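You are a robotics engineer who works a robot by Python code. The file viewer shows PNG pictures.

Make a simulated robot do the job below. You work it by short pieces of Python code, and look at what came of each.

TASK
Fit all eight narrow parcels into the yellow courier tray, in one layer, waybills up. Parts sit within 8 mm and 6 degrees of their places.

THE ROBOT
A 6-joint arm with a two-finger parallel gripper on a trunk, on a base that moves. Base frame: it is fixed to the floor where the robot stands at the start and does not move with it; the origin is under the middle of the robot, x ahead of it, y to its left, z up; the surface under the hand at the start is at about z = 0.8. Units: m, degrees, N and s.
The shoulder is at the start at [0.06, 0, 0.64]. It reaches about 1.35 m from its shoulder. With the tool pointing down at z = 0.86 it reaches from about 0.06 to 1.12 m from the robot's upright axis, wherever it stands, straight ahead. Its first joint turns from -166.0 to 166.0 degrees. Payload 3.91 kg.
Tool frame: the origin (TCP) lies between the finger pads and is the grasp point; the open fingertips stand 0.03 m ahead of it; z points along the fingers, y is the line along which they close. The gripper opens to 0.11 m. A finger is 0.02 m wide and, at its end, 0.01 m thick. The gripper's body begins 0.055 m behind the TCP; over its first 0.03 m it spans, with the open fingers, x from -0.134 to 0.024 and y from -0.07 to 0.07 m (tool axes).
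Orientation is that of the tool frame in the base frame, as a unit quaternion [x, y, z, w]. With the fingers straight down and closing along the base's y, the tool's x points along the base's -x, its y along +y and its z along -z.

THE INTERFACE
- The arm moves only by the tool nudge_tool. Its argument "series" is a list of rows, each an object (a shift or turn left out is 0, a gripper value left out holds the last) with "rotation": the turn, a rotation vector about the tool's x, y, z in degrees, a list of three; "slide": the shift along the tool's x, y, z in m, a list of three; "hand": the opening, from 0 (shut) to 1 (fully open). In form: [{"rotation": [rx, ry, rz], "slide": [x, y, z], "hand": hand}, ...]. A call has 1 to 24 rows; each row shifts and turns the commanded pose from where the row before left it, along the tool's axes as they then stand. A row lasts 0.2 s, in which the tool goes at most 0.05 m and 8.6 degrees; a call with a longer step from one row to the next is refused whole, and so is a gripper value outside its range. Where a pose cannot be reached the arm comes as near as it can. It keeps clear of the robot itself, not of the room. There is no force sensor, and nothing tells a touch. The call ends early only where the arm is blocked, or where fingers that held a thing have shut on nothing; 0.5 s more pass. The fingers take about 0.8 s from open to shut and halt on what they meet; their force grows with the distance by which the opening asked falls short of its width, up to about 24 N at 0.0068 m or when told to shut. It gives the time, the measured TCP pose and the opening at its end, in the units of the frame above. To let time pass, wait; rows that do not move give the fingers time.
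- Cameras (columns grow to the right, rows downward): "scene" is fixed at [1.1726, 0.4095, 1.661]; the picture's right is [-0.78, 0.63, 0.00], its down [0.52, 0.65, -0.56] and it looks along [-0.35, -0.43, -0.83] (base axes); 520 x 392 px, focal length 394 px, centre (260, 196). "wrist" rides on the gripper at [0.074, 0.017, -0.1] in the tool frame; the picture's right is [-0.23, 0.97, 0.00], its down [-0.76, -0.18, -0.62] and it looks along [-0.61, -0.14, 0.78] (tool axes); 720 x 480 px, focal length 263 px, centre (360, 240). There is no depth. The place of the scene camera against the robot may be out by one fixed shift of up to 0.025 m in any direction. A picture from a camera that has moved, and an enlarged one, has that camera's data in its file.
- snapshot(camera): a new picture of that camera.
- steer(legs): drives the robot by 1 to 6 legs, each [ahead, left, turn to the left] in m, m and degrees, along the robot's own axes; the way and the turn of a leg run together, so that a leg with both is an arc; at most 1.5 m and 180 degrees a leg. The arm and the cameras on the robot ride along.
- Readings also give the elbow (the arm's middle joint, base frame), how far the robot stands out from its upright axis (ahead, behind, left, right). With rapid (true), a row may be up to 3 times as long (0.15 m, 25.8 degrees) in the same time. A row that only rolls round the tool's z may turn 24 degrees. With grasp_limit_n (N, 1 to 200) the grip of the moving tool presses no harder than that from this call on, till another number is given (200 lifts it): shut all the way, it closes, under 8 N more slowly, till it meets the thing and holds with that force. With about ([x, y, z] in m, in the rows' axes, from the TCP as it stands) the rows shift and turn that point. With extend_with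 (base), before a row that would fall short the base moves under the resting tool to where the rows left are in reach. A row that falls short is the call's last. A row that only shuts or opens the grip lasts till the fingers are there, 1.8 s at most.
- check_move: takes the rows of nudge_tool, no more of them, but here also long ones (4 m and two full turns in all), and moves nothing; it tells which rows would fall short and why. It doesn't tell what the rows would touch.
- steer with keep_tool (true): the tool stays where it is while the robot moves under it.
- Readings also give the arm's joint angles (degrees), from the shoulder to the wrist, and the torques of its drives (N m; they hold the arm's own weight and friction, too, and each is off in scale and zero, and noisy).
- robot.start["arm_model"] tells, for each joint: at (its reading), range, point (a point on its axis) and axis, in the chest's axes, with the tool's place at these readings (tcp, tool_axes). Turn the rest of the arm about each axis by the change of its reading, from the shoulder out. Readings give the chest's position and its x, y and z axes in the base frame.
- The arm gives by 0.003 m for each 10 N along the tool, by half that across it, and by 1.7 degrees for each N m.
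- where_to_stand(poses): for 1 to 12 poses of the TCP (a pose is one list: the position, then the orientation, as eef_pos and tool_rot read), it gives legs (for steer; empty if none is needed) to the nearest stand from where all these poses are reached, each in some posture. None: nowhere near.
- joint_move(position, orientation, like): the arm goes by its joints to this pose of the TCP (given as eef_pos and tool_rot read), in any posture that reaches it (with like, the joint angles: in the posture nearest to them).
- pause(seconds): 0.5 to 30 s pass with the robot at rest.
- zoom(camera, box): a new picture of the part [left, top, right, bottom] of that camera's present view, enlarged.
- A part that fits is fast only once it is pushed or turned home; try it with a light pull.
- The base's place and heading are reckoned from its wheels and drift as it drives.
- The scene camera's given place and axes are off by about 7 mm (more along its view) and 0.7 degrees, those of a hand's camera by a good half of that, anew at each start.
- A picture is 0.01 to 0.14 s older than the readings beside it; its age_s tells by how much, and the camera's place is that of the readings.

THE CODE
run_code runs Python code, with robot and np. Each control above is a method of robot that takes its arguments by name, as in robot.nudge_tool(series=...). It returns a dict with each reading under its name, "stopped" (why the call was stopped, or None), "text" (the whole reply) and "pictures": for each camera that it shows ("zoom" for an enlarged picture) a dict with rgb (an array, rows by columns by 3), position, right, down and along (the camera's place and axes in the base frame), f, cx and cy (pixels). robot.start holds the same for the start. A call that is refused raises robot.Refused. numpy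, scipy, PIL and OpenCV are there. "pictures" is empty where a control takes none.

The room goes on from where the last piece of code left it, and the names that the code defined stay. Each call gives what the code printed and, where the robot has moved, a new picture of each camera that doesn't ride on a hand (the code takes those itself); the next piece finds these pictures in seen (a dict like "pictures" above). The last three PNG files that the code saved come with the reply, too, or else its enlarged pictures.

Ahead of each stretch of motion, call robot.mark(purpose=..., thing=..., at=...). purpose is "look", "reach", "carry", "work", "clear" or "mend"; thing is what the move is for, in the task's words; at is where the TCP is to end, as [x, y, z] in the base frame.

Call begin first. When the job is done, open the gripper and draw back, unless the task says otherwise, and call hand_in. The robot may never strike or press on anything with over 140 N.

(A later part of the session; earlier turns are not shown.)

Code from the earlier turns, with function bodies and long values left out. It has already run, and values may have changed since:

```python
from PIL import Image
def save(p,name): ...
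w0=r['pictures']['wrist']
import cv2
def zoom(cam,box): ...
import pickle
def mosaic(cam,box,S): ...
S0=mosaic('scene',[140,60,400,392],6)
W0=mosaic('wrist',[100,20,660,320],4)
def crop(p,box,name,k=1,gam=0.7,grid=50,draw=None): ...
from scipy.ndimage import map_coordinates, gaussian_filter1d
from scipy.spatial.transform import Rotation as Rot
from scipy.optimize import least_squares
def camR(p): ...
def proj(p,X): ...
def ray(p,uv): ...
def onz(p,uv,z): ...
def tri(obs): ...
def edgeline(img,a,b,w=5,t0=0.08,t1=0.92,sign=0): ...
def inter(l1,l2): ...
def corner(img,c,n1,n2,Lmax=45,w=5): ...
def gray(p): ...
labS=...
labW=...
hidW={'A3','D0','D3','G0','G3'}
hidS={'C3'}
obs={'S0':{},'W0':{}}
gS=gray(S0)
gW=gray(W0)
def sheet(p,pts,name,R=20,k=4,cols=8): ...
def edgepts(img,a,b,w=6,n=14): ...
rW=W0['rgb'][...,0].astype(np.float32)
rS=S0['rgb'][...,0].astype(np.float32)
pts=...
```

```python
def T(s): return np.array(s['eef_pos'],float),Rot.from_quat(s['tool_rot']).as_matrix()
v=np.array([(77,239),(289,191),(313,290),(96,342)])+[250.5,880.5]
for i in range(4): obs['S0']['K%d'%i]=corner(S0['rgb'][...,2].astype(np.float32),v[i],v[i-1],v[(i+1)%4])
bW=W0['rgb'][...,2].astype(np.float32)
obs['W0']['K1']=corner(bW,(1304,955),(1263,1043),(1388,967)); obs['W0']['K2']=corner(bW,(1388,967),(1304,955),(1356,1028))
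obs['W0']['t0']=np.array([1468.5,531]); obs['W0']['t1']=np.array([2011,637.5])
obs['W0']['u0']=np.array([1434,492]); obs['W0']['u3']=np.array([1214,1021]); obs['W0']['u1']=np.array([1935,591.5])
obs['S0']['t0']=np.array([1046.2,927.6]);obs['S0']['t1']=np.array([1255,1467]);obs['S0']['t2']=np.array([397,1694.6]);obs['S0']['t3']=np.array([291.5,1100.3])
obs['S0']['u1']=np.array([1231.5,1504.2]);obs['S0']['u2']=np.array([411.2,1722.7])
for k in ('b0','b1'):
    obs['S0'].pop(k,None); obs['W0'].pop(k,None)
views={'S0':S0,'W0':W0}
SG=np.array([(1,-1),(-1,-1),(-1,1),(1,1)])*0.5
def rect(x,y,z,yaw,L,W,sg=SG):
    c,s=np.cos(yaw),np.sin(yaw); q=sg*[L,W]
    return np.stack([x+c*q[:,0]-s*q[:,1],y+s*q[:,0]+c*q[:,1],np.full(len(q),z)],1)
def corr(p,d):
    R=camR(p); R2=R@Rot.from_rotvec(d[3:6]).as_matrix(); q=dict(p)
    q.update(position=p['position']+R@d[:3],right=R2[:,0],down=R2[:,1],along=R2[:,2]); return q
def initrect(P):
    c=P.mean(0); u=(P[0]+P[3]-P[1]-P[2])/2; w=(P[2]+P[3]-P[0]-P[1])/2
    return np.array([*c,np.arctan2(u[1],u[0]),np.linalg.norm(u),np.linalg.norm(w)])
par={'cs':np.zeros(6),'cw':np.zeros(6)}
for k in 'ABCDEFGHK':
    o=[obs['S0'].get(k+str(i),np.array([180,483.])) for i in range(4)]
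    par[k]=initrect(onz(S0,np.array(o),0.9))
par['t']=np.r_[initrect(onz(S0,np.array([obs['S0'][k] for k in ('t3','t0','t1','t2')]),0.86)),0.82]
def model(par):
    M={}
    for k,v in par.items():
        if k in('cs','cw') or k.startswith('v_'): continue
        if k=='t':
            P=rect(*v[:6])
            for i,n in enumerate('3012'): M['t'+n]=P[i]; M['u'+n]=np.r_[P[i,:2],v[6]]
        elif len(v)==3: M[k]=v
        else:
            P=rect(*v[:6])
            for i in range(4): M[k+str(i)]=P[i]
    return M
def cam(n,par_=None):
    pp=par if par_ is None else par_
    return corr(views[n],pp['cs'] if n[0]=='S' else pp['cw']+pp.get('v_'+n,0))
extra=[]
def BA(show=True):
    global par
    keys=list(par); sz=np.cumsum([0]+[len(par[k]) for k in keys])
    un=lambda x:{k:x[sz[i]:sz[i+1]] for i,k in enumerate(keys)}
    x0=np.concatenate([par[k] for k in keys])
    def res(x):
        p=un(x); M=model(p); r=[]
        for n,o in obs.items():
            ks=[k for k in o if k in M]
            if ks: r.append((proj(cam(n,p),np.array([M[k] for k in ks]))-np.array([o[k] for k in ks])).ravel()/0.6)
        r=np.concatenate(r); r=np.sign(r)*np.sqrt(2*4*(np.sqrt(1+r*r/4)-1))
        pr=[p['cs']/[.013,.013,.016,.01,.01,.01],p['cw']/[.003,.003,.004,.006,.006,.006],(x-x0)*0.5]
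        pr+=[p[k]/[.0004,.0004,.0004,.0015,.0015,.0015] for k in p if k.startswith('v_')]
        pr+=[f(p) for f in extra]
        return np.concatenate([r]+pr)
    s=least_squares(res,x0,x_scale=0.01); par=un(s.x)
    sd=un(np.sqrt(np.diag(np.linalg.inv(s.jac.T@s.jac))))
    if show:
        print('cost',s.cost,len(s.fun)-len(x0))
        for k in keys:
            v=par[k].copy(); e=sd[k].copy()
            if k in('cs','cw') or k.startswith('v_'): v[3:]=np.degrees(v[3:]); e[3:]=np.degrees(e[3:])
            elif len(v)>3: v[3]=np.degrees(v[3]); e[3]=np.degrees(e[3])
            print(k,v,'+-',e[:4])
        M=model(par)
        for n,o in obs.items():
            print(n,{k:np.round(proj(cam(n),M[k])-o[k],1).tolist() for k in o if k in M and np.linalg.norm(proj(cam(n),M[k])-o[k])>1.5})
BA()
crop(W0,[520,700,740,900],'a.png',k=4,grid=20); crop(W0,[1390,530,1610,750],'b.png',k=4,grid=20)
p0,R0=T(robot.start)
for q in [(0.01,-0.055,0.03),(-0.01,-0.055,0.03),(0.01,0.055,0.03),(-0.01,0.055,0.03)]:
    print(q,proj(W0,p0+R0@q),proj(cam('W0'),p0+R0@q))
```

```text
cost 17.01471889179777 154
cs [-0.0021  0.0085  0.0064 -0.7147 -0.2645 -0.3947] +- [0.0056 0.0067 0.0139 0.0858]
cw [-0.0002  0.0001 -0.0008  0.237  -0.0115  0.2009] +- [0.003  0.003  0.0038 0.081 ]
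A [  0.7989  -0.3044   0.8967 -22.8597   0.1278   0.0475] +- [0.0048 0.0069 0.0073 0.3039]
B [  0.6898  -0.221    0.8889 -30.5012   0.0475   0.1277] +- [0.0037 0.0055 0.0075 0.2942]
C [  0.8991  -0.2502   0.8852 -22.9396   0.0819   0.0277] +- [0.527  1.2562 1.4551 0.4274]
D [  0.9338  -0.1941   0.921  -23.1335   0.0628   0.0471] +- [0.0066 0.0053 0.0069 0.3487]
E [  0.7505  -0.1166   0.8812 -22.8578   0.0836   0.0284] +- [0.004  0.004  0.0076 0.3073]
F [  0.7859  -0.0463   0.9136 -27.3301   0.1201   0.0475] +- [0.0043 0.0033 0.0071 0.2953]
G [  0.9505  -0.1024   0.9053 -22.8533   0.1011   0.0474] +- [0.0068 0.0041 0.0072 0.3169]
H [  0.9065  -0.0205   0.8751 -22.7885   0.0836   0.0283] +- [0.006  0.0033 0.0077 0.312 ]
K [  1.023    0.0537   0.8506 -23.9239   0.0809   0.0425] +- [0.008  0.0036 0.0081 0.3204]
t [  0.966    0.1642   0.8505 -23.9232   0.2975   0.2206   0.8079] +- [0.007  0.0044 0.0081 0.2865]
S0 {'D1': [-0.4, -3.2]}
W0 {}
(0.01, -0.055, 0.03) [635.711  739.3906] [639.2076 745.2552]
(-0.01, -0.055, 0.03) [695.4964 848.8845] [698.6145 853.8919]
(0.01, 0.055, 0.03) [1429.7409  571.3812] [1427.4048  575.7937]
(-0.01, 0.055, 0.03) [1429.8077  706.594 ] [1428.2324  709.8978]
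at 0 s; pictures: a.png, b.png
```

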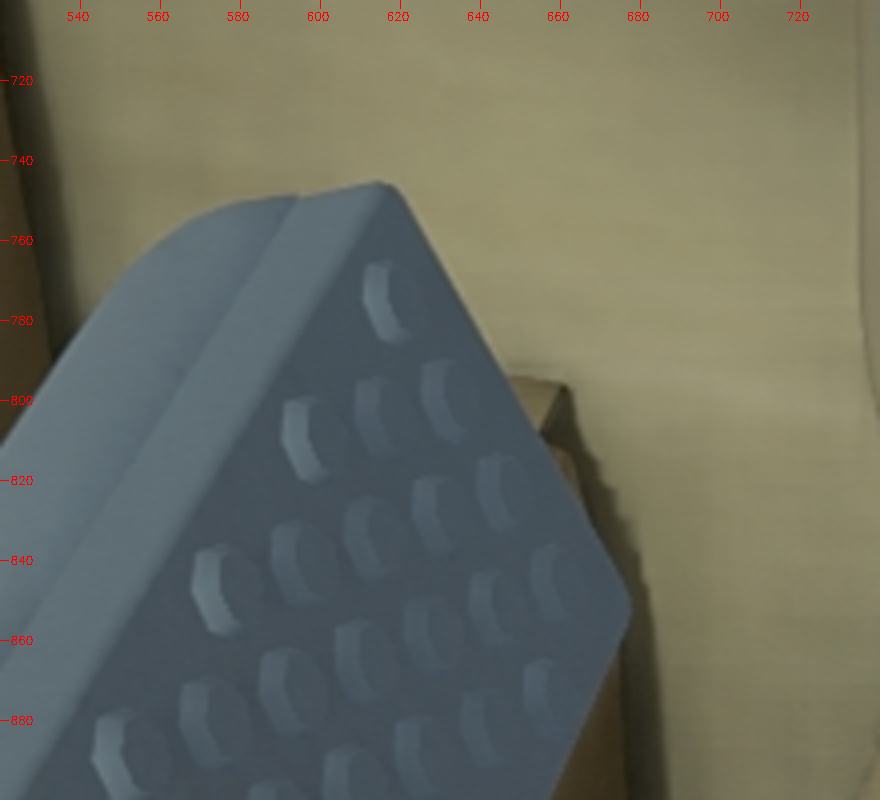

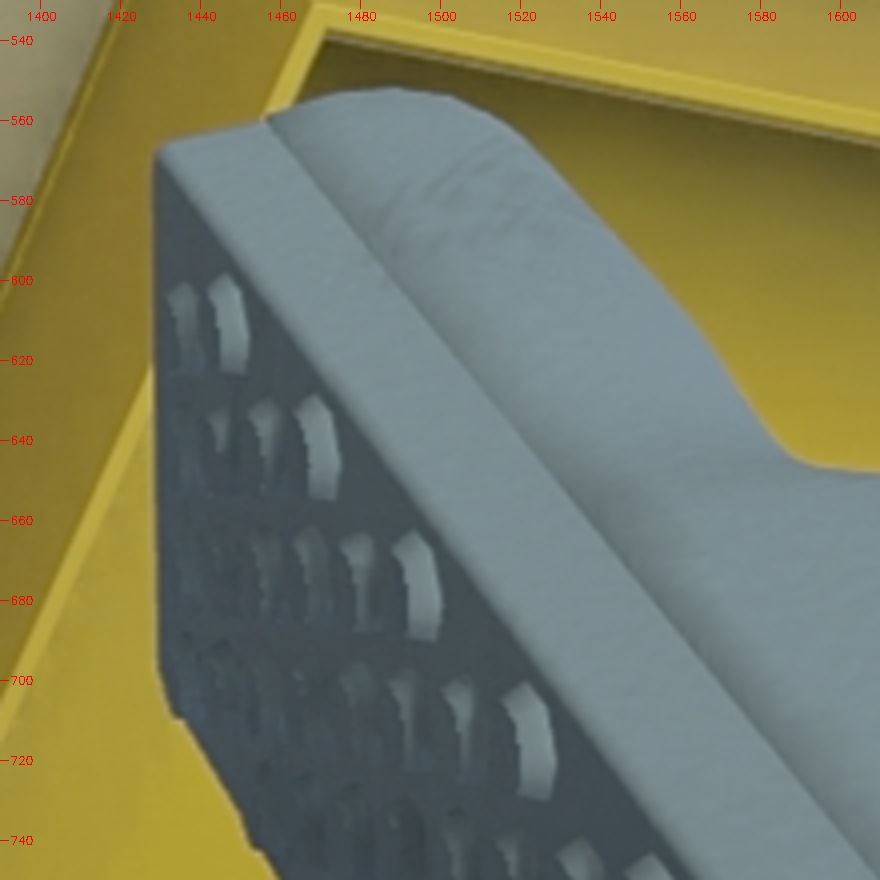

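```python
obs['S0'].pop('D1')
tipsT=np.array([(0.01,-0.055,0.03),(-0.01,-0.055,0.03),(0.01,0.055,0.03),(-0.01,0.055,0.03)]); tipsUV=np.array([(618,743),(679,852),(1428,566),(1429,704)])
extra=[lambda p:((proj(cam('W0',p),p0+tipsT@R0.T)-tipsUV)/4).ravel(), lambda p:np.array([(p['C'][5]-p['E'][5])/0.0003])]
BA()
def ortho(p,c,yaw,z,L,W,k=4000,gam=0.65):
    u=(np.arange(int(L*k))+0.5)/k-L/2; w=(np.arange(int(W*k))+0.5)/k-W/2
    U,V=np.meshgrid(u,-w); cs,sn=np.cos(yaw),np.sin(yaw)
    X=np.stack([c[0]+cs*U-sn*V,c[1]+sn*U+cs*V,np.full(U.shape,z)],-1)
    uv=(proj(p,X)-0.5).astype(np.float32)
    im=cv2.remap(p['rgb'],uv[...,0],uv[...,1],cv2.INTER_CUBIC)
    im=np.ascontiguousarray((255*(im/255.)**gam).astype(np.uint8))
    for x in range(-300,300,5):
        X=int((x/1000+L/2)*k); cv2.line(im,(X,0),(X,8 if x%10==0 else 4),(255,0,0),1); cv2.line(im,(X,im.shape[0]-(8 if x%10==0 else 4)),(X,im.shape[0]),(255,0,0),1)
        if x%20==0: cv2.putText(im,str(x),(X-12,20),0,0.38,(255,0,0),1)
        Y=int((W/2-x/1000)*k); cv2.line(im,(0,Y),(8 if x%10==0 else 4,Y),(255,0,0),1)
        if x%20==0: cv2.putText(im,str(x),(10,Y+4),0,0.38,(255,0,0),1)
    return im
def pyaw(k): return par[k][3]+(np.pi/2 if k[0]=='B' else 0)
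for name,ks in (('a.png','ABCD'),('b.png','EFGH')):
    Image.fromarray(np.vstack([np.hstack([ortho(cam(n),par[k],pyaw(k),par[k][2]-0.003,0.24,0.085,k=3000) for n in ('S0','W0')]) for k in ks])).save(name)
t=par['t']
Image.fromarray(ortho(cam('S0'),t,t[3],t[2],0.33,0.26,k=4000)).save('c.png')
```

```text
cost 8.68494867028787 161
cs [-0.0037  0.0117  0.009  -0.7145 -0.2544 -0.3955] +- [0.0042 0.0061 0.0137 0.0858]
cw [ 0.0013  0.0001  0.0032  0.216  -0.0112  0.2096] +- [0.0005 0.0004 0.0007 0.0811]
A [  0.8014  -0.303    0.8942 -22.8578   0.1276   0.0474] +- [0.0036 0.0058 0.0062 0.2354]
B [  0.6925  -0.2197   0.8864 -30.5113   0.0474   0.1275] +- [0.0016 0.0043 0.0063 0.2228]
C [  0.8942  -0.2663   0.8624 -22.9377   0.0839   0.0283] +- [0.008  0.0153 0.0179 0.3819]
D [  0.9361  -0.1929   0.9186 -22.927    0.0626   0.0473] +- [0.006  0.0038 0.0057 0.3043]
E [  0.7531  -0.1156   0.8787 -22.8634   0.0835   0.0283] +- [0.0026 0.0023 0.0064 0.2401]
F [  0.7885  -0.0454   0.911  -27.3336   0.1199   0.0474] +- [0.0032 0.0011 0.0058 0.2244]
G [  0.9527  -0.1014   0.9027 -22.8446   0.1009   0.0473] +- [0.0063 0.0022 0.006  0.2526]
H [  0.9088  -0.0196   0.8727 -22.79     0.0835   0.0282] +- [0.0054 0.001  0.0065 0.246 ]
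K [  1.0251   0.0545   0.8482 -23.9203   0.0807   0.0424] +- [0.0076 0.0016 0.007  0.2573]
t [  0.9683   0.1647   0.8482 -23.9266   0.2969   0.2202   0.8056] +- [0.0066 0.0032 0.007  0.2133]
S0 {}
W0 {}
at 0 s; pictures: a.png, b.png, c.png
```

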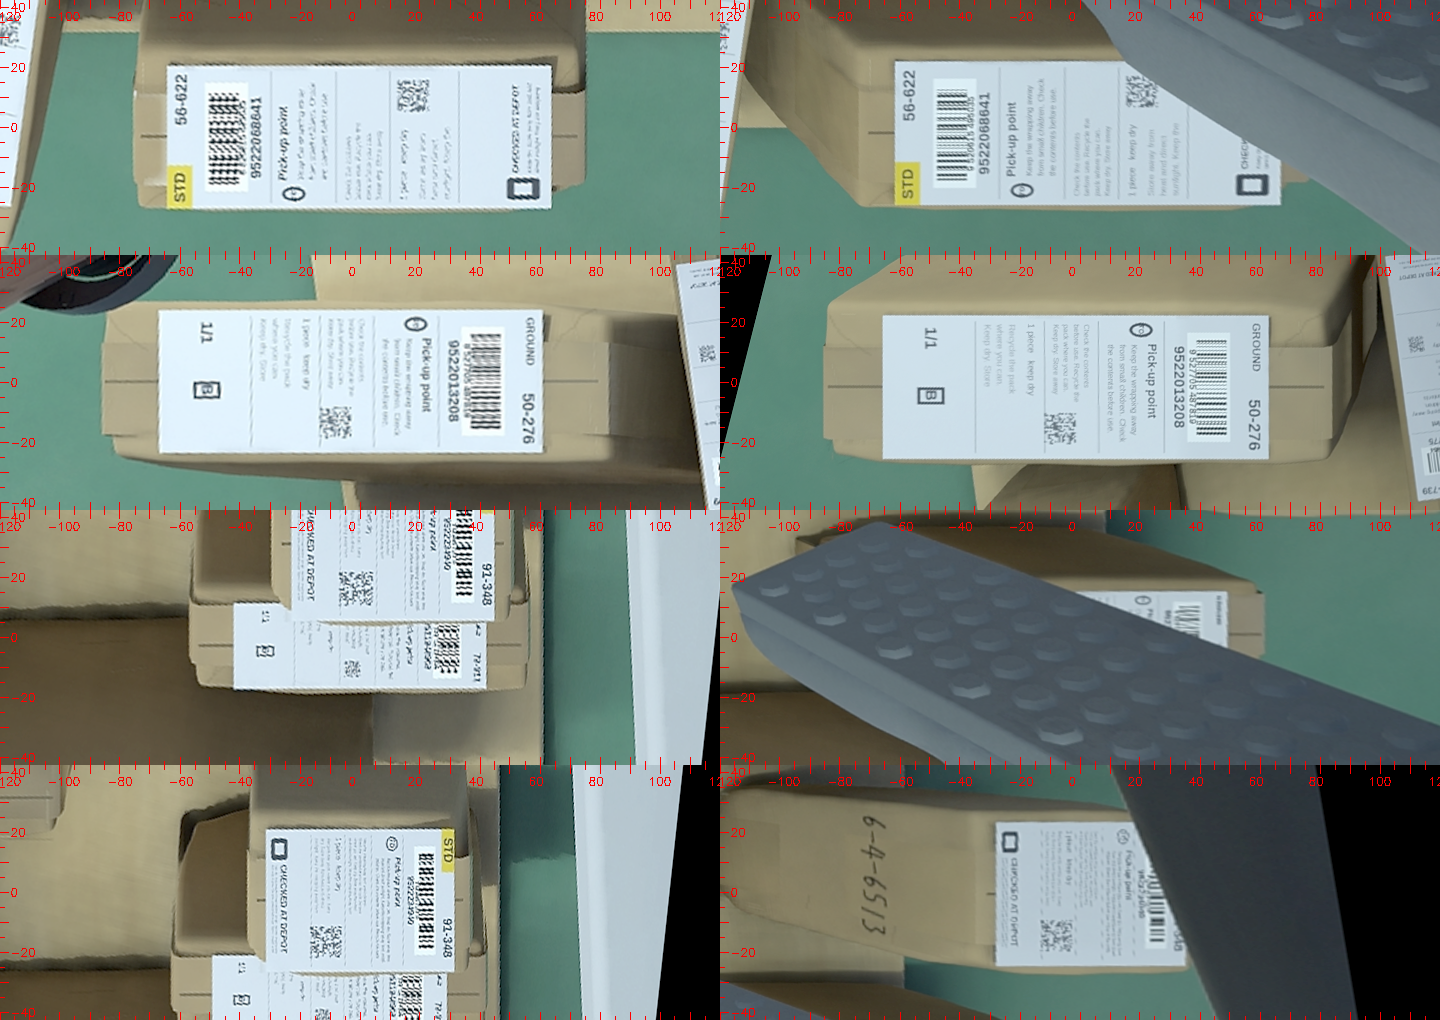

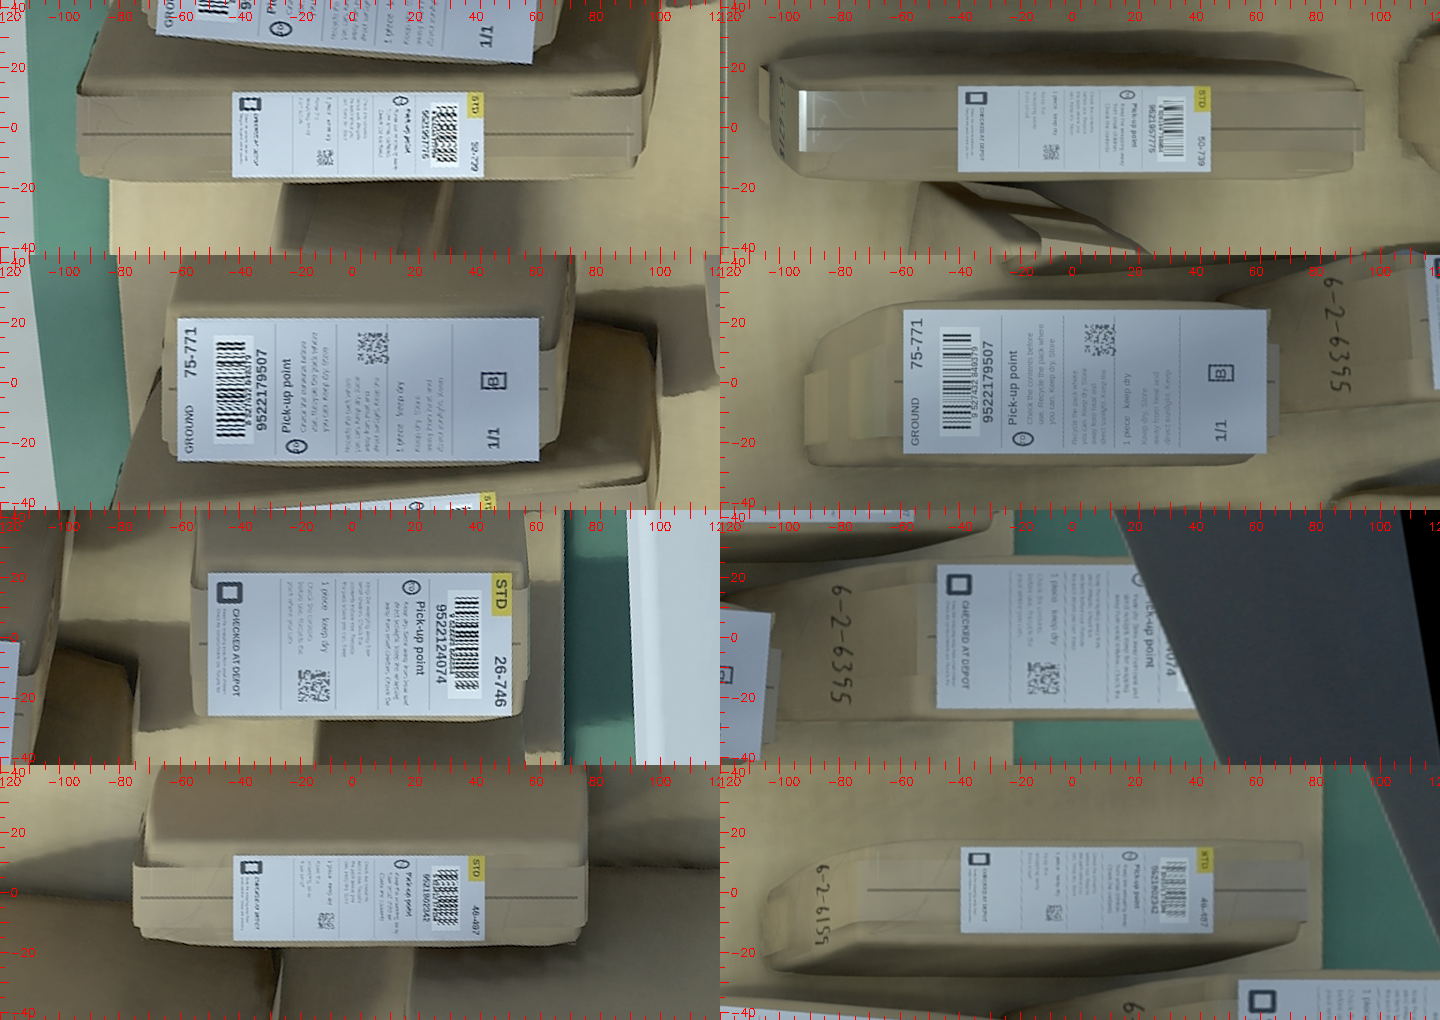

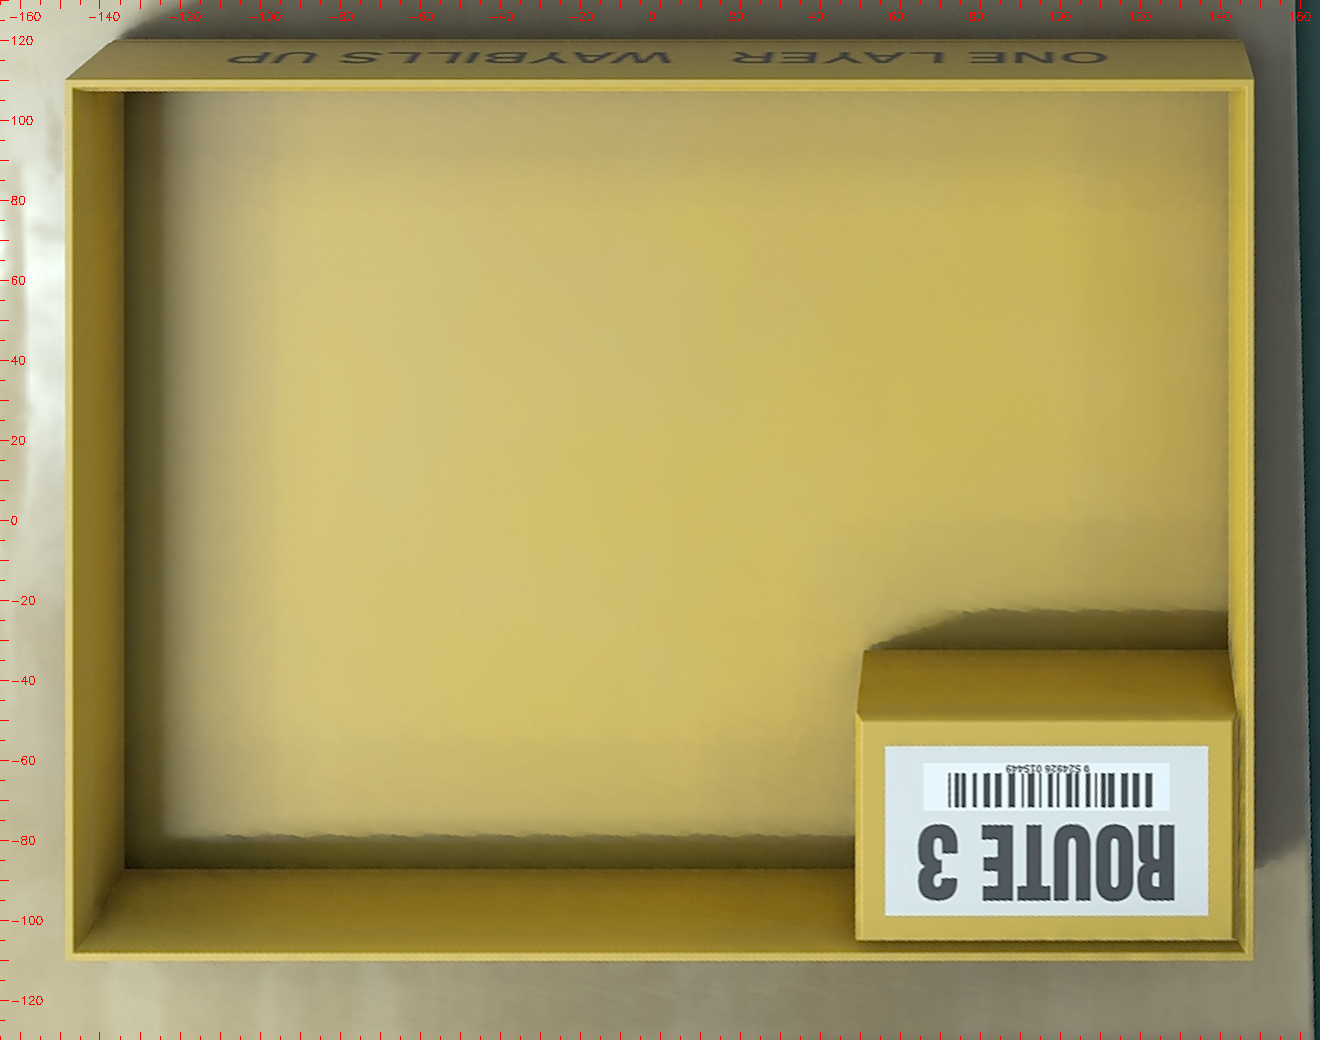

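```python
c=cam('W0')
def loc(k,u,w,dz=0):
    y=pyaw(k); return np.array([par[k][0]+np.cos(y)*u-np.sin(y)*w,par[k][1]+np.sin(y)*u+np.cos(y)*w,par[k][2]+dz])
g=[proj(c,loc('C',u,w,-0.003)) for u,w in((0.0493,0.0153),(0.02,0.0153),(0.0493,0.0))]
obs['W0']['C3']=corner(gW,*g,w=3)
BA()
dims={'A':(8,3),'B':(9,3),'C':(6,2),'D':(4,3),'E':(10,2),'F':(7,3),'G':(6,3),'H':(8,2)}
hts={k:(par[k][2]-par['t'][6])*1000 for k in dims}; print(hts)
NX,NY=15,11
sols=[]
def solve(grid,left,pl):
    e=np.argwhere(grid=='.')
    if len(e)==0: sols.append(dict(pl)); return
    i,j=e[0]
    for k in left:
        for r in (0,1):
            a,b=dims[k] if r==0 else dims[k][::-1]
            if i+a<=NX and j+b<=NY and (grid[i:i+a,j:j+b]=='.').all():
                g=grid.copy(); g[i:i+a,j:j+b]=k
                solve(g,left-{k},pl+[(k,(int(i),int(j),a,b,r))])
g0=np.full((NX,NY),'.'); g0[10:,:3]='#'
solve(g0,set(dims),[])
print(len(sols))
def show(s):
    g=g0.copy()
    for k,(i,j,a,b,r) in s.items(): g[i:i+a,j:j+b]=k
    return [''.join(g[:,j]) for j in range(NY-1,-1,-1)]
for i in range(0,len(sols),8):
    print(i)
    for row in zip(*[show(s) for s in sols[i:i+8]]): print('   '.join(row))
```

```text
cost 8.76806930446485 163
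cs [-0.0038  0.0117  0.0091 -0.7146 -0.2474 -0.3982] +- [0.0042 0.0061 0.0137 0.0857]
cw [ 0.0013  0.0001  0.0032  0.2105 -0.0107  0.2095] +- [0.0005 0.0004 0.0007 0.0794]
A [  0.8014  -0.303    0.8942 -22.8549   0.1275   0.0474] +- [0.0036 0.0058 0.0062 0.2352]
B [  0.6925  -0.2197   0.8864 -30.5121   0.0474   0.1275] +- [0.0016 0.0043 0.0063 0.2228]
C [  0.8955  -0.2631   0.8661 -22.8504   0.0835   0.0283] +- [0.0053 0.0051 0.0067 0.3165]
D [  0.9361  -0.1929   0.9186 -22.9179   0.0626   0.0473] +- [0.006  0.0038 0.0057 0.3032]
E [  0.7531  -0.1156   0.8787 -22.8627   0.0834   0.0283] +- [0.0026 0.0023 0.0064 0.2401]
F [  0.7885  -0.0454   0.911  -27.3321   0.1199   0.0474] +- [0.0032 0.0011 0.0058 0.2244]
G [  0.9528  -0.1014   0.9028 -22.8414   0.1008   0.0473] +- [0.0063 0.0022 0.006  0.2524]
H [  0.9089  -0.0196   0.8727 -22.7881   0.0835   0.0282] +- [0.0054 0.001  0.0065 0.2459]
K [  1.0251   0.0545   0.8483 -23.9188   0.0807   0.0424] +- [0.0076 0.0016 0.007  0.2572]
t [  0.9683   0.1647   0.8482 -23.9261   0.2969   0.2201   0.8057] +- [0.0066 0.0032 0.007  0.2133]
S0 {}
W0 {}
{'A': np.float64(88.53386602411717), 'B': np.float64(80.74107963444943), 'C': np.float64(60.38717931547155), 'D': np.float64(112.91936901493771), 'E': np.float64(73.01134996190828), 'F': np.float64(105.36520346771061), 'G': np.float64(97.09690680013372), 'H': np.float64(67.06173081390598)}
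1
0
BBBBBBBBBCCCCCC
BBBBBBBBBCCCCCC
BBBBBBBBBDDDGGG
HHFFFFFFFDDDGGG
HHFFFFFFFDDDGGG
HHFFFFFFFDDDGGG
HHEEEEEEEEEEGGG
HHEEEEEEEEEEGGG
HHAAAAAAAA#####
HHAAAAAAAA#####
HHAAAAAAAA#####
at 0 s; pictures: none, as the robot has not moved
```

```python
def totray(X):
    t=par['t']; X=np.asarray(X,float); c,s=np.cos(t[3]),np.sin(t[3]); d=X[...,:2]-t[:2]
    return np.stack([c*d[...,0]+s*d[...,1],-s*d[...,0]+c*d[...,1],X[...,2]-t[6]],-1)*1000
def fromtray(q):
    t=par['t']; q=np.asarray(q,float)/1000; c,s=np.cos(t[3]),np.sin(t[3])
    return np.stack([t[0]+c*q[...,0]-s*q[...,1],t[1]+s*q[...,0]+c*q[...,1],t[6]+q[...,2]],-1)
sc=corr(robot.start['pictures']['scene'],par['cs']); wc=corr(w0,par['cw'])
print(totray(onz(sc,[(128,35),(208,392)],0.80)),totray(onz(wc,[(33,298),(150,315)],0.80)))
print('front edge',onz(sc,[(243,14),(435,392)],0.80))
cS=cam('S0')
for zf in (0.002,0.003,0.004):
    print(zf,totray(onz(cS,[(1028.6,985.2),(592,1226.2),(343.3,1286.2)],par['t'][6]+zf)))
for k in dims: print(k,totray(par[k][:3]))
save(zoom('scene',[0,0,260,392]),'a.png'); save(zoom('scene',[240,0,380,110]),'b.png'); save(zoom('wrist',[0,200,420,480]),'c.png')
```

```text
[[ 231.0504 -986.3195   -5.672 ]
 [ 164.9533  190.0461   -5.672 ]] [[ 397.0547 -975.923    -5.672 ]
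 [ 418.3288 -715.9515   -5.672 ]]
front edge [[ 0.3902 -0.6807  0.8   ]
 [ 0.8521  0.5449  0.8   ]]
0.002 [[-145.195  -107.6069    2.    ]
 [  48.9015  -50.0747    2.    ]
 [ 144.448   -49.9735    2.    ]]
0.003 [[-144.912  -107.1091    3.    ]
 [  48.9532  -49.6454    3.    ]
 [ 144.3859  -49.5444    3.    ]]
0.004 [[-144.6289 -106.6113    4.    ]
 [  49.005   -49.2162    4.    ]
 [ 144.3238  -49.1152    4.    ]]
A [  37.1361 -495.118    88.5339]
B [ -96.2052 -463.1972   80.7411]
C [ 106.9392 -420.5787   60.3872]
D [ 115.5711 -339.9199  112.9194]
E [ -83.0038 -343.4326   73.0113]
F [ -79.1643 -264.9818  105.3652]
G [  93.7058 -249.5078   97.0969]
H [  20.3966 -192.5208   67.0617]
at 0 s; pictures: a.png, b.png, c.png
```

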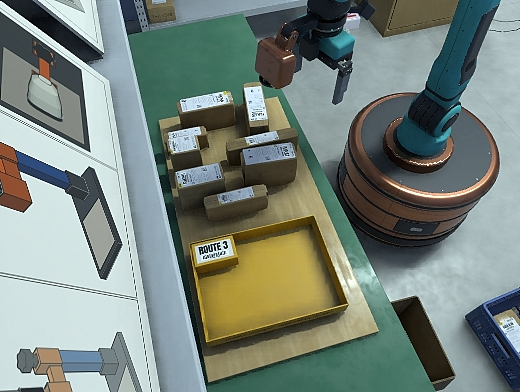

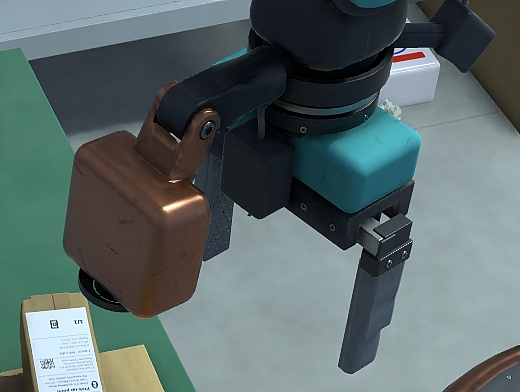

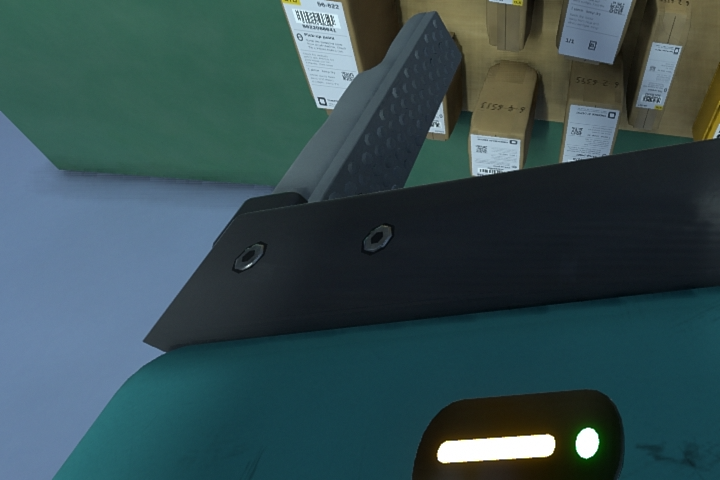

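```python
m=mosaic('scene',[0,0,200,130],5); crop(m,[0,0,1000,650],'a.png',gam=0.6)
m=mosaic('wrist',[0,0,720,480],2); crop(m,[0,0,1440,960],'b.png',gam=0.7,grid=100)
m=mosaic('scene',[230,0,520,200],4); crop(m,[0,0,1160,800],'c.png',gam=0.6); Sg=m
```

```text
at 0 s; pictures: a.png, b.png, c.png
```

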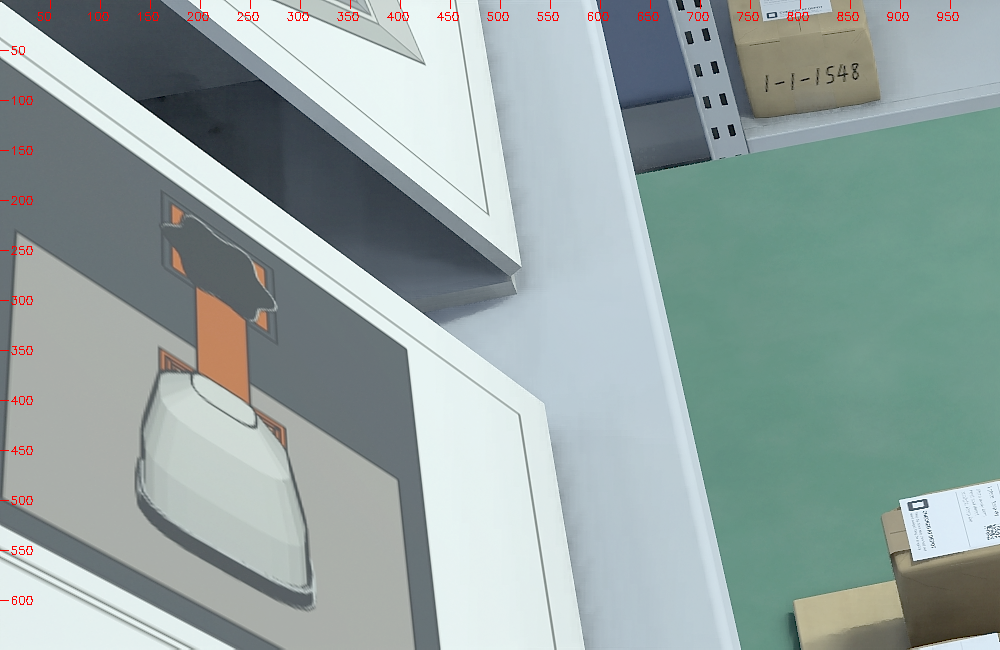

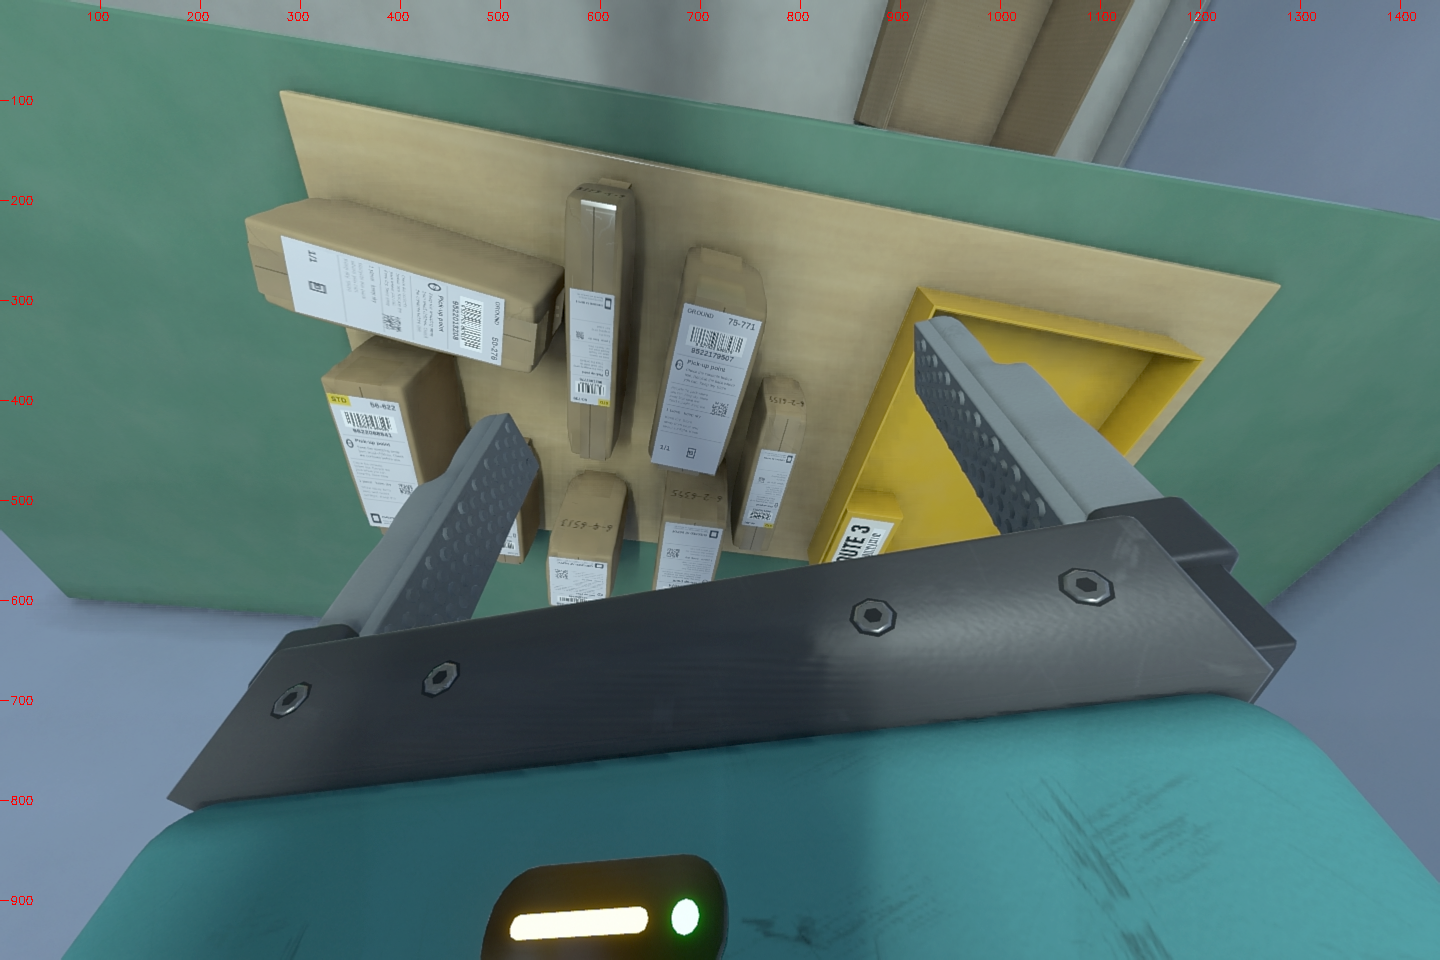

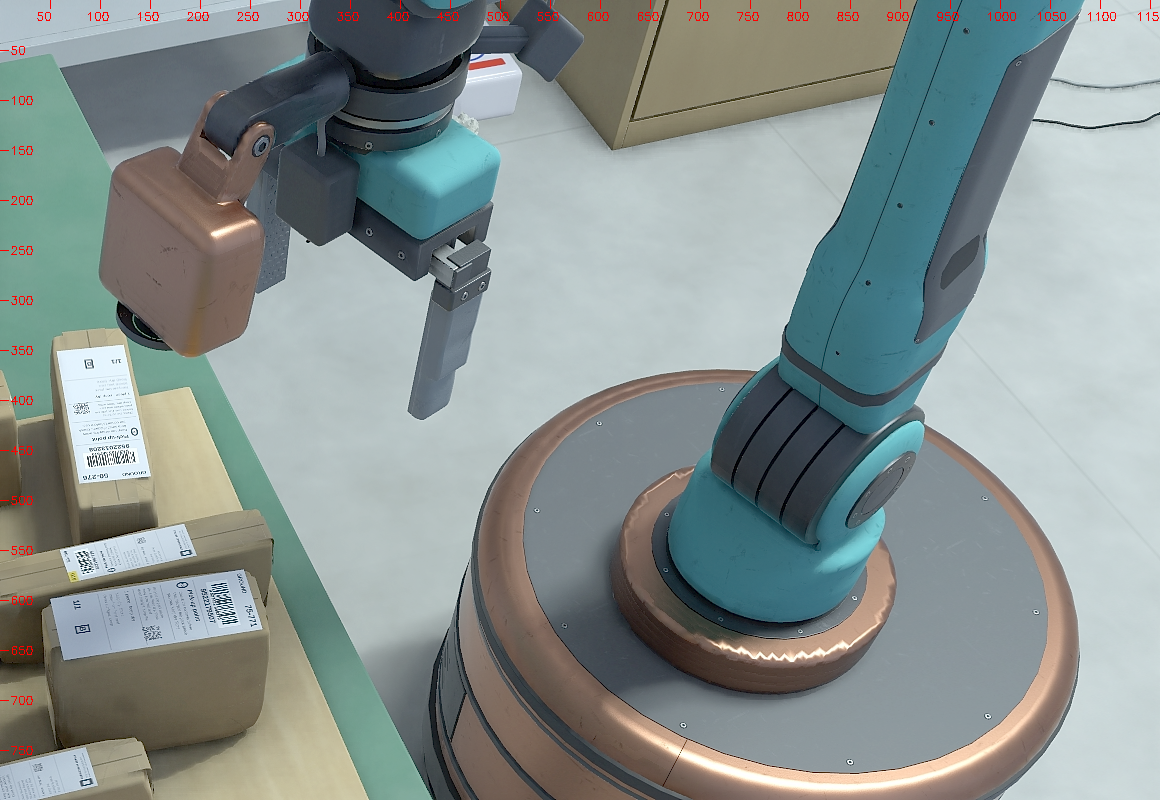

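```python
from scipy.spatial.transform import Slerp
RD=np.diag([-1.,1,-1])
def Ry(yaw,pitch=0): return Rot.from_euler('z',yaw,degrees=True).as_matrix()@Rot.from_euler('y',-pitch,degrees=True).as_matrix()@RD
cmd={'p':p0.copy(),'R':R0.copy(),'h':1.0}
def plan(wps,v=0.035,w=7.5,blend=0.03,ramp=2.0,start=None):
    """wps: list of (p,R,hand); returns smooth list of poses"""
    st=cmd if start is None else start
    P=np.array([st['p']]+[np.array(a[0],float) for a in wps]); Rs=Rot.from_matrix([st['R']]+[a[1] for a in wps]); H=[st['h']]
    for a in wps: H.append(a[2] if len(a)>2 and a[2] is not None else H[-1])
    vs=np.array([a[3] if len(a)>3 else v for a in wps])
    d=np.linalg.norm(np.diff(P,axis=0),axis=1); an=np.degrees((Rs[:-1].inv()*Rs[1:]).magnitude())
    s=np.r_[0,np.cumsum(np.maximum(np.maximum(d/vs,an/w),0.05))]
    dt=0.02; n=int(np.ceil(s[-1]+ramp-1e-9)); s=s*(n-ramp)/s[-1]
    tt=np.arange(-ramp,n+dt/2,dt); tc=np.clip(tt,0,s[-1])
    rv=(Rs*Rs[0].inv()).as_rotvec()
    X=np.stack([np.interp(tc,s,c) for c in np.c_[P,rv,H].T],1)
    k=int(round(ramp/dt))+1
    Y=np.stack([np.convolve(c,np.ones(k)/k,'valid') for c in X.T],1)
    out=[]
    for i in range(1,n+1):
        y=Y[min(int(round(i/dt)),len(Y)-1)]
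        out.append((y[:3],(Rot.from_rotvec(y[3:6])*Rs[0]).as_matrix(),float(np.clip(y[6],0,1))))
    return out
def torows(poses):
    p,R=cmd['p'],cmd['R']; rows=[]
    for q,S,h in poses:
        rows.append({'slide':(R.T@(q-p)).tolist(),'rotation':np.degrees(Rot.from_matrix(R.T@S).as_rotvec()).tolist(),'hand':round(h,4)}); p,R=q,S
    return rows
def run(poses):
    global last
    assert len(poses)<=24,len(poses)
    last=robot.nudge_tool(series=torows(poses))
    cmd.update(p=poses[-1][0].copy(),R=poses[-1][1].copy(),h=poses[-1][2])
    p,R=T(last)
    print('rows',len(poses),'t',last['time_s'],'stopped',last['stopped'],'pos',p,'err mm',np.round((p-cmd['p'])*1000,1),'err deg',np.round(np.degrees(Rot.from_matrix(R@cmd['R'].T).as_rotvec()),2),'w',last['width'],'tq',last['joint torques'])
    return last
tgt=[0.76,-0.09,1.125]
ps=plan([(tgt,Ry(-10,20),0.85)])
print(robot.check_move(series=torows(ps))['text'])
robot.mark(purpose='look',thing='shelf above the parcels, on the way to the first parcel',at=tgt)
run(ps); print(last['text'], last['pictures'].keys())
W1=mosaic('wrist',[0,0,720,480],4); crop(W1,[0,0,2880,1920],'a.png',k=0.5,grid=200)
st1=last
```

```text
every row is in reach
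rows 5 t 2.5 stopped None pos [ 0.7586 -0.0895  1.1259] err mm [-1.4  0.5  0.9] err deg [ 0.1  -0.12  0.12] w 0.095 tq [-0.82, -31.1, 3.1, -22.48, 0.05, 0.06, -0.65]
time_s: 2.5
eef_pos: [0.7586, -0.0895, 1.1259]
tool_rot: [0.085, 0.981, -0.014, 0.174]
width: 0.095
joint angles: [7.0, 4.1, 0.0, 80.9, -1.0, 74.7, 3.1]
joint torques: [-0.82, -31.1, 3.1, -22.48, 0.05, 0.06, -0.65]
elbow: [0.1491, -0.0135, 1.2278]
joints allow a turn about the tool's z of: [170.0, -170.0]
robot x, y, heading: [0.0009, 0.0002, -0.0]
stands out: [0.874, 0.305, 0.305, 0.305]
chest position: [0.0637, -0.0001, 0.6393]
chest axes: [[1.0, 0.0, -0.0034], [0.0, 1.0, 0.0003], [0.0034, -0.0003, 1.0]] dict_keys([])
at 2 s; pictures: scene, a.png
```

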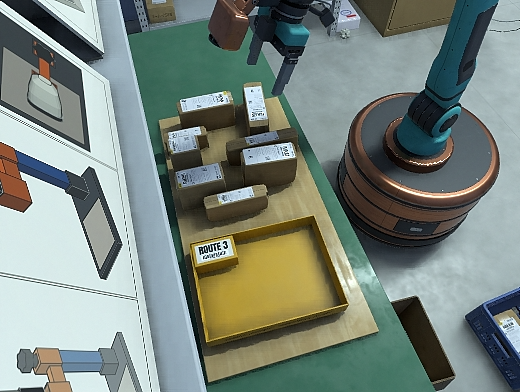

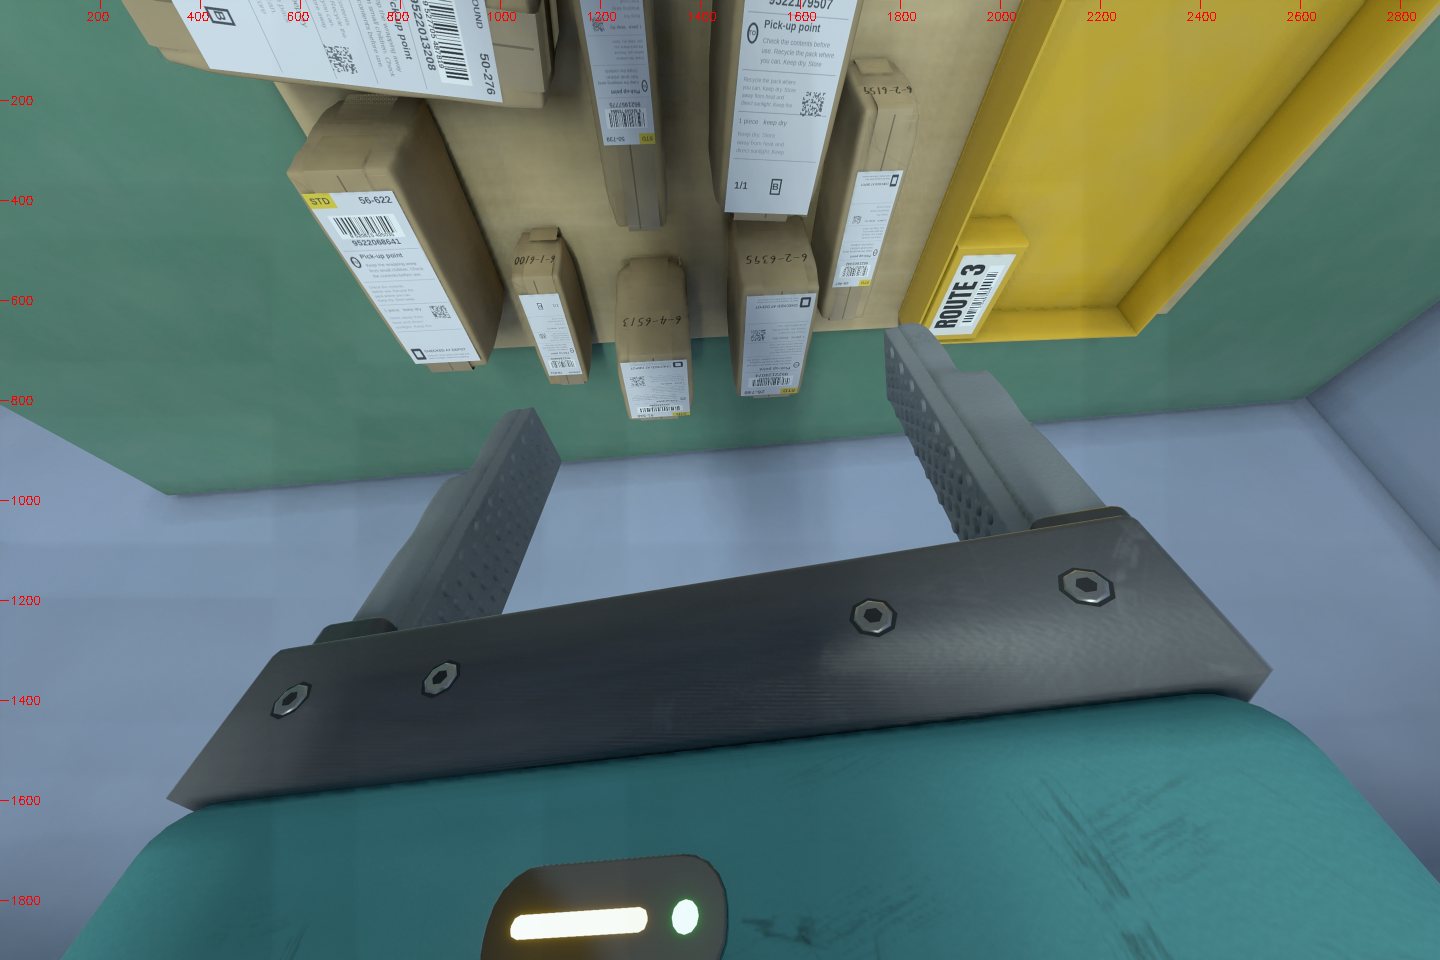

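```python
nT=np.array([0.9358,-0.3527,0])
c=corr(W1,par['cw'])
for uv in [(0,1920),(120,1920),(2880,1760)]:
    d=ray(c,uv); print([c['position']+d*(n-nT@c['position'])/(nT@d) for n in (0.985,1.195)])
def chans(p):
    f=p['rgb'].astype(np.float32); return f@np.array([0.3,0.6,0.1],np.float32),f[...,2]
def detect(c,keys,M=None,w=(7,3),skip=(),Lmax=60):
    M=M or model(par); g,b=chans(c); o={}; Hh,Ww=g.shape
    for k in keys:
        uv=proj(c,np.array([M[k+str(i)] for i in range(4)]))
        for i in range(4):
            if k+str(i) in skip or not(8<uv[i,0]<Ww-8 and 8<uv[i,1]<Hh-8): continue
            q=uv[i].copy()
            for ww in w:
                d=q-uv[i]; q=corner(b if k=='K' else g,q,uv[i-1]+d,uv[(i+1)%4]+d,w=ww,Lmax=Lmax)
            o[k+str(i)]=q
    return o
views['W1']=W1; par['v_W1']=np.zeros(6)
obs['W1']=detect(cam('W1'),'ABCDEFGHK',w=(9,4,3))
M=model(par)
sheet(W1,{**obs['W1'],'t2':proj(cam('W1'),M['t2'])},'a.png')
BA()
```

```text
[array([ 0.8515, -0.5335,  1.2289]), array([ 0.9663, -0.8244,  1.25  ])]
[array([ 0.8626, -0.5041,  1.2313]), array([ 0.9841, -0.7772,  1.2539])]
[array([1.1105, 0.1537, 1.2548]), array([1.3826, 0.2801, 1.2917])]
cost 36.53096464316042 229
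cs [-0.0054  0.0094  0.0147 -0.678  -0.1071 -0.1261] +- [0.0023 0.0023 0.0043 0.0759]
cw [ 0.0019 -0.0001  0.003   0.1898 -0.2563  0.432 ] +- [0.0004 0.0003 0.0006 0.0654]
A [  0.7984  -0.3016   0.8966 -23.1501   0.1267   0.0472] +- [0.0014 0.0018 0.0021 0.1639]
B [  0.6906  -0.2184   0.8888 -30.8318   0.0471   0.1267] +- [0.0008 0.0014 0.0022 0.1586]
C [  0.892   -0.2626   0.8686 -23.163    0.0829   0.0281] +- [0.0018 0.0017 0.0022 0.1982]
D [  0.9327  -0.193    0.9209 -23.1954   0.0622   0.0471] +- [0.002  0.0013 0.0019 0.203 ]
E [  0.7515  -0.1153   0.8811 -23.2191   0.0829   0.0281] +- [0.001  0.0008 0.0022 0.1747]
F [  0.7869  -0.0457   0.9132 -27.68     0.1192   0.0472] +- [0.0011 0.0005 0.002  0.1582]
G [  0.9498  -0.1023   0.905  -23.1926   0.1001   0.0471] +- [0.002  0.0009 0.002  0.1736]
H [  0.9066  -0.0207   0.8752 -23.1215   0.0829   0.0281] +- [0.0018 0.0006 0.0022 0.1748]
K [  1.0225   0.0523   0.8511 -24.1383   0.0801   0.042 ] +- [0.0025 0.001  0.0024 0.1899]
t [  0.9666   0.1619   0.8507 -24.238    0.2948   0.2186   0.8084] +- [0.0022 0.0012 0.0024 0.1496]
v_W1 [ 0.0007 -0.0004  0.0006  0.0047 -0.0215  0.0425] +- [0.0003 0.0003 0.0004 0.0454]
S0 {}
W0 {}
W1 {'K0': [-6.9, 0.3]}
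at 2 s; pictures: a.png
```

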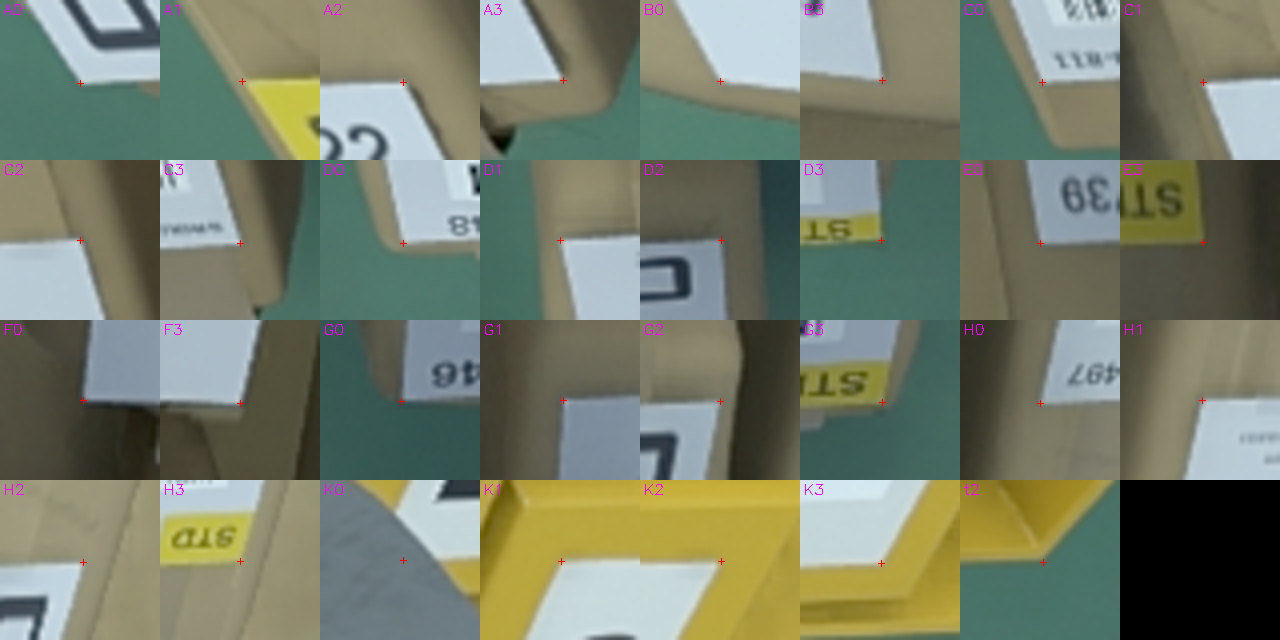

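```python
obs['W1'].pop('K0')
par['v_W0']=np.zeros(6)
extra=[lambda p:((proj(corr(W0,p['cw']),p0+tipsT@R0.T)-tipsUV)/4).ravel()]
BA(False)
def Z(ztip): return par['t'][6]+ztip/1000+0.03
k='C'; yaw=np.degrees(pyaw(k)); x,y=par[k][:2]
print(par[k],par['t'])
robot.mark(purpose='reach',thing='narrow parcel 78-811',at=[x,y,Z(43)])
run(plan([((0.84,-0.205,1.02),Ry(-19,5),0.6),((x,y,Z(135)),Ry(yaw),0.5),((x,y,Z(80)),Ry(yaw),0.5,0.02)]))
def wview(name=None,box=[0,0,720,360]):
    p=mosaic('wrist',box,4)
    if name: views[name]=p; par['v_'+name]=np.zeros(6)
    return p
W2=wview('W2'); st2=last
obs['W2']=detect(cam('W2'),'ABCDEFGH',w=(12,5,3))
sheet(W2,obs['W2'],'b.png'); crop(W2,[0,0,2880,1440],'a.png',k=0.5,grid=200)
```

```text
[ 0.8927 -0.2632  0.8682 -0.4026  0.0831  0.0282] [ 0.9668  0.1624  0.8502 -0.4214  0.2955  0.2191  0.8078]
rows 13 t 5.6 stopped None pos [ 0.8929 -0.2628  0.9186] err mm [0.2 0.4 0.8] err deg [ 0.11 -0.02 -0.  ] w 0.0558 tq [-0.42, -53.09, 3.15, -21.63, 0.15, 0.55, -0.66]
at 6 s; pictures: scene, b.png, a.png
```

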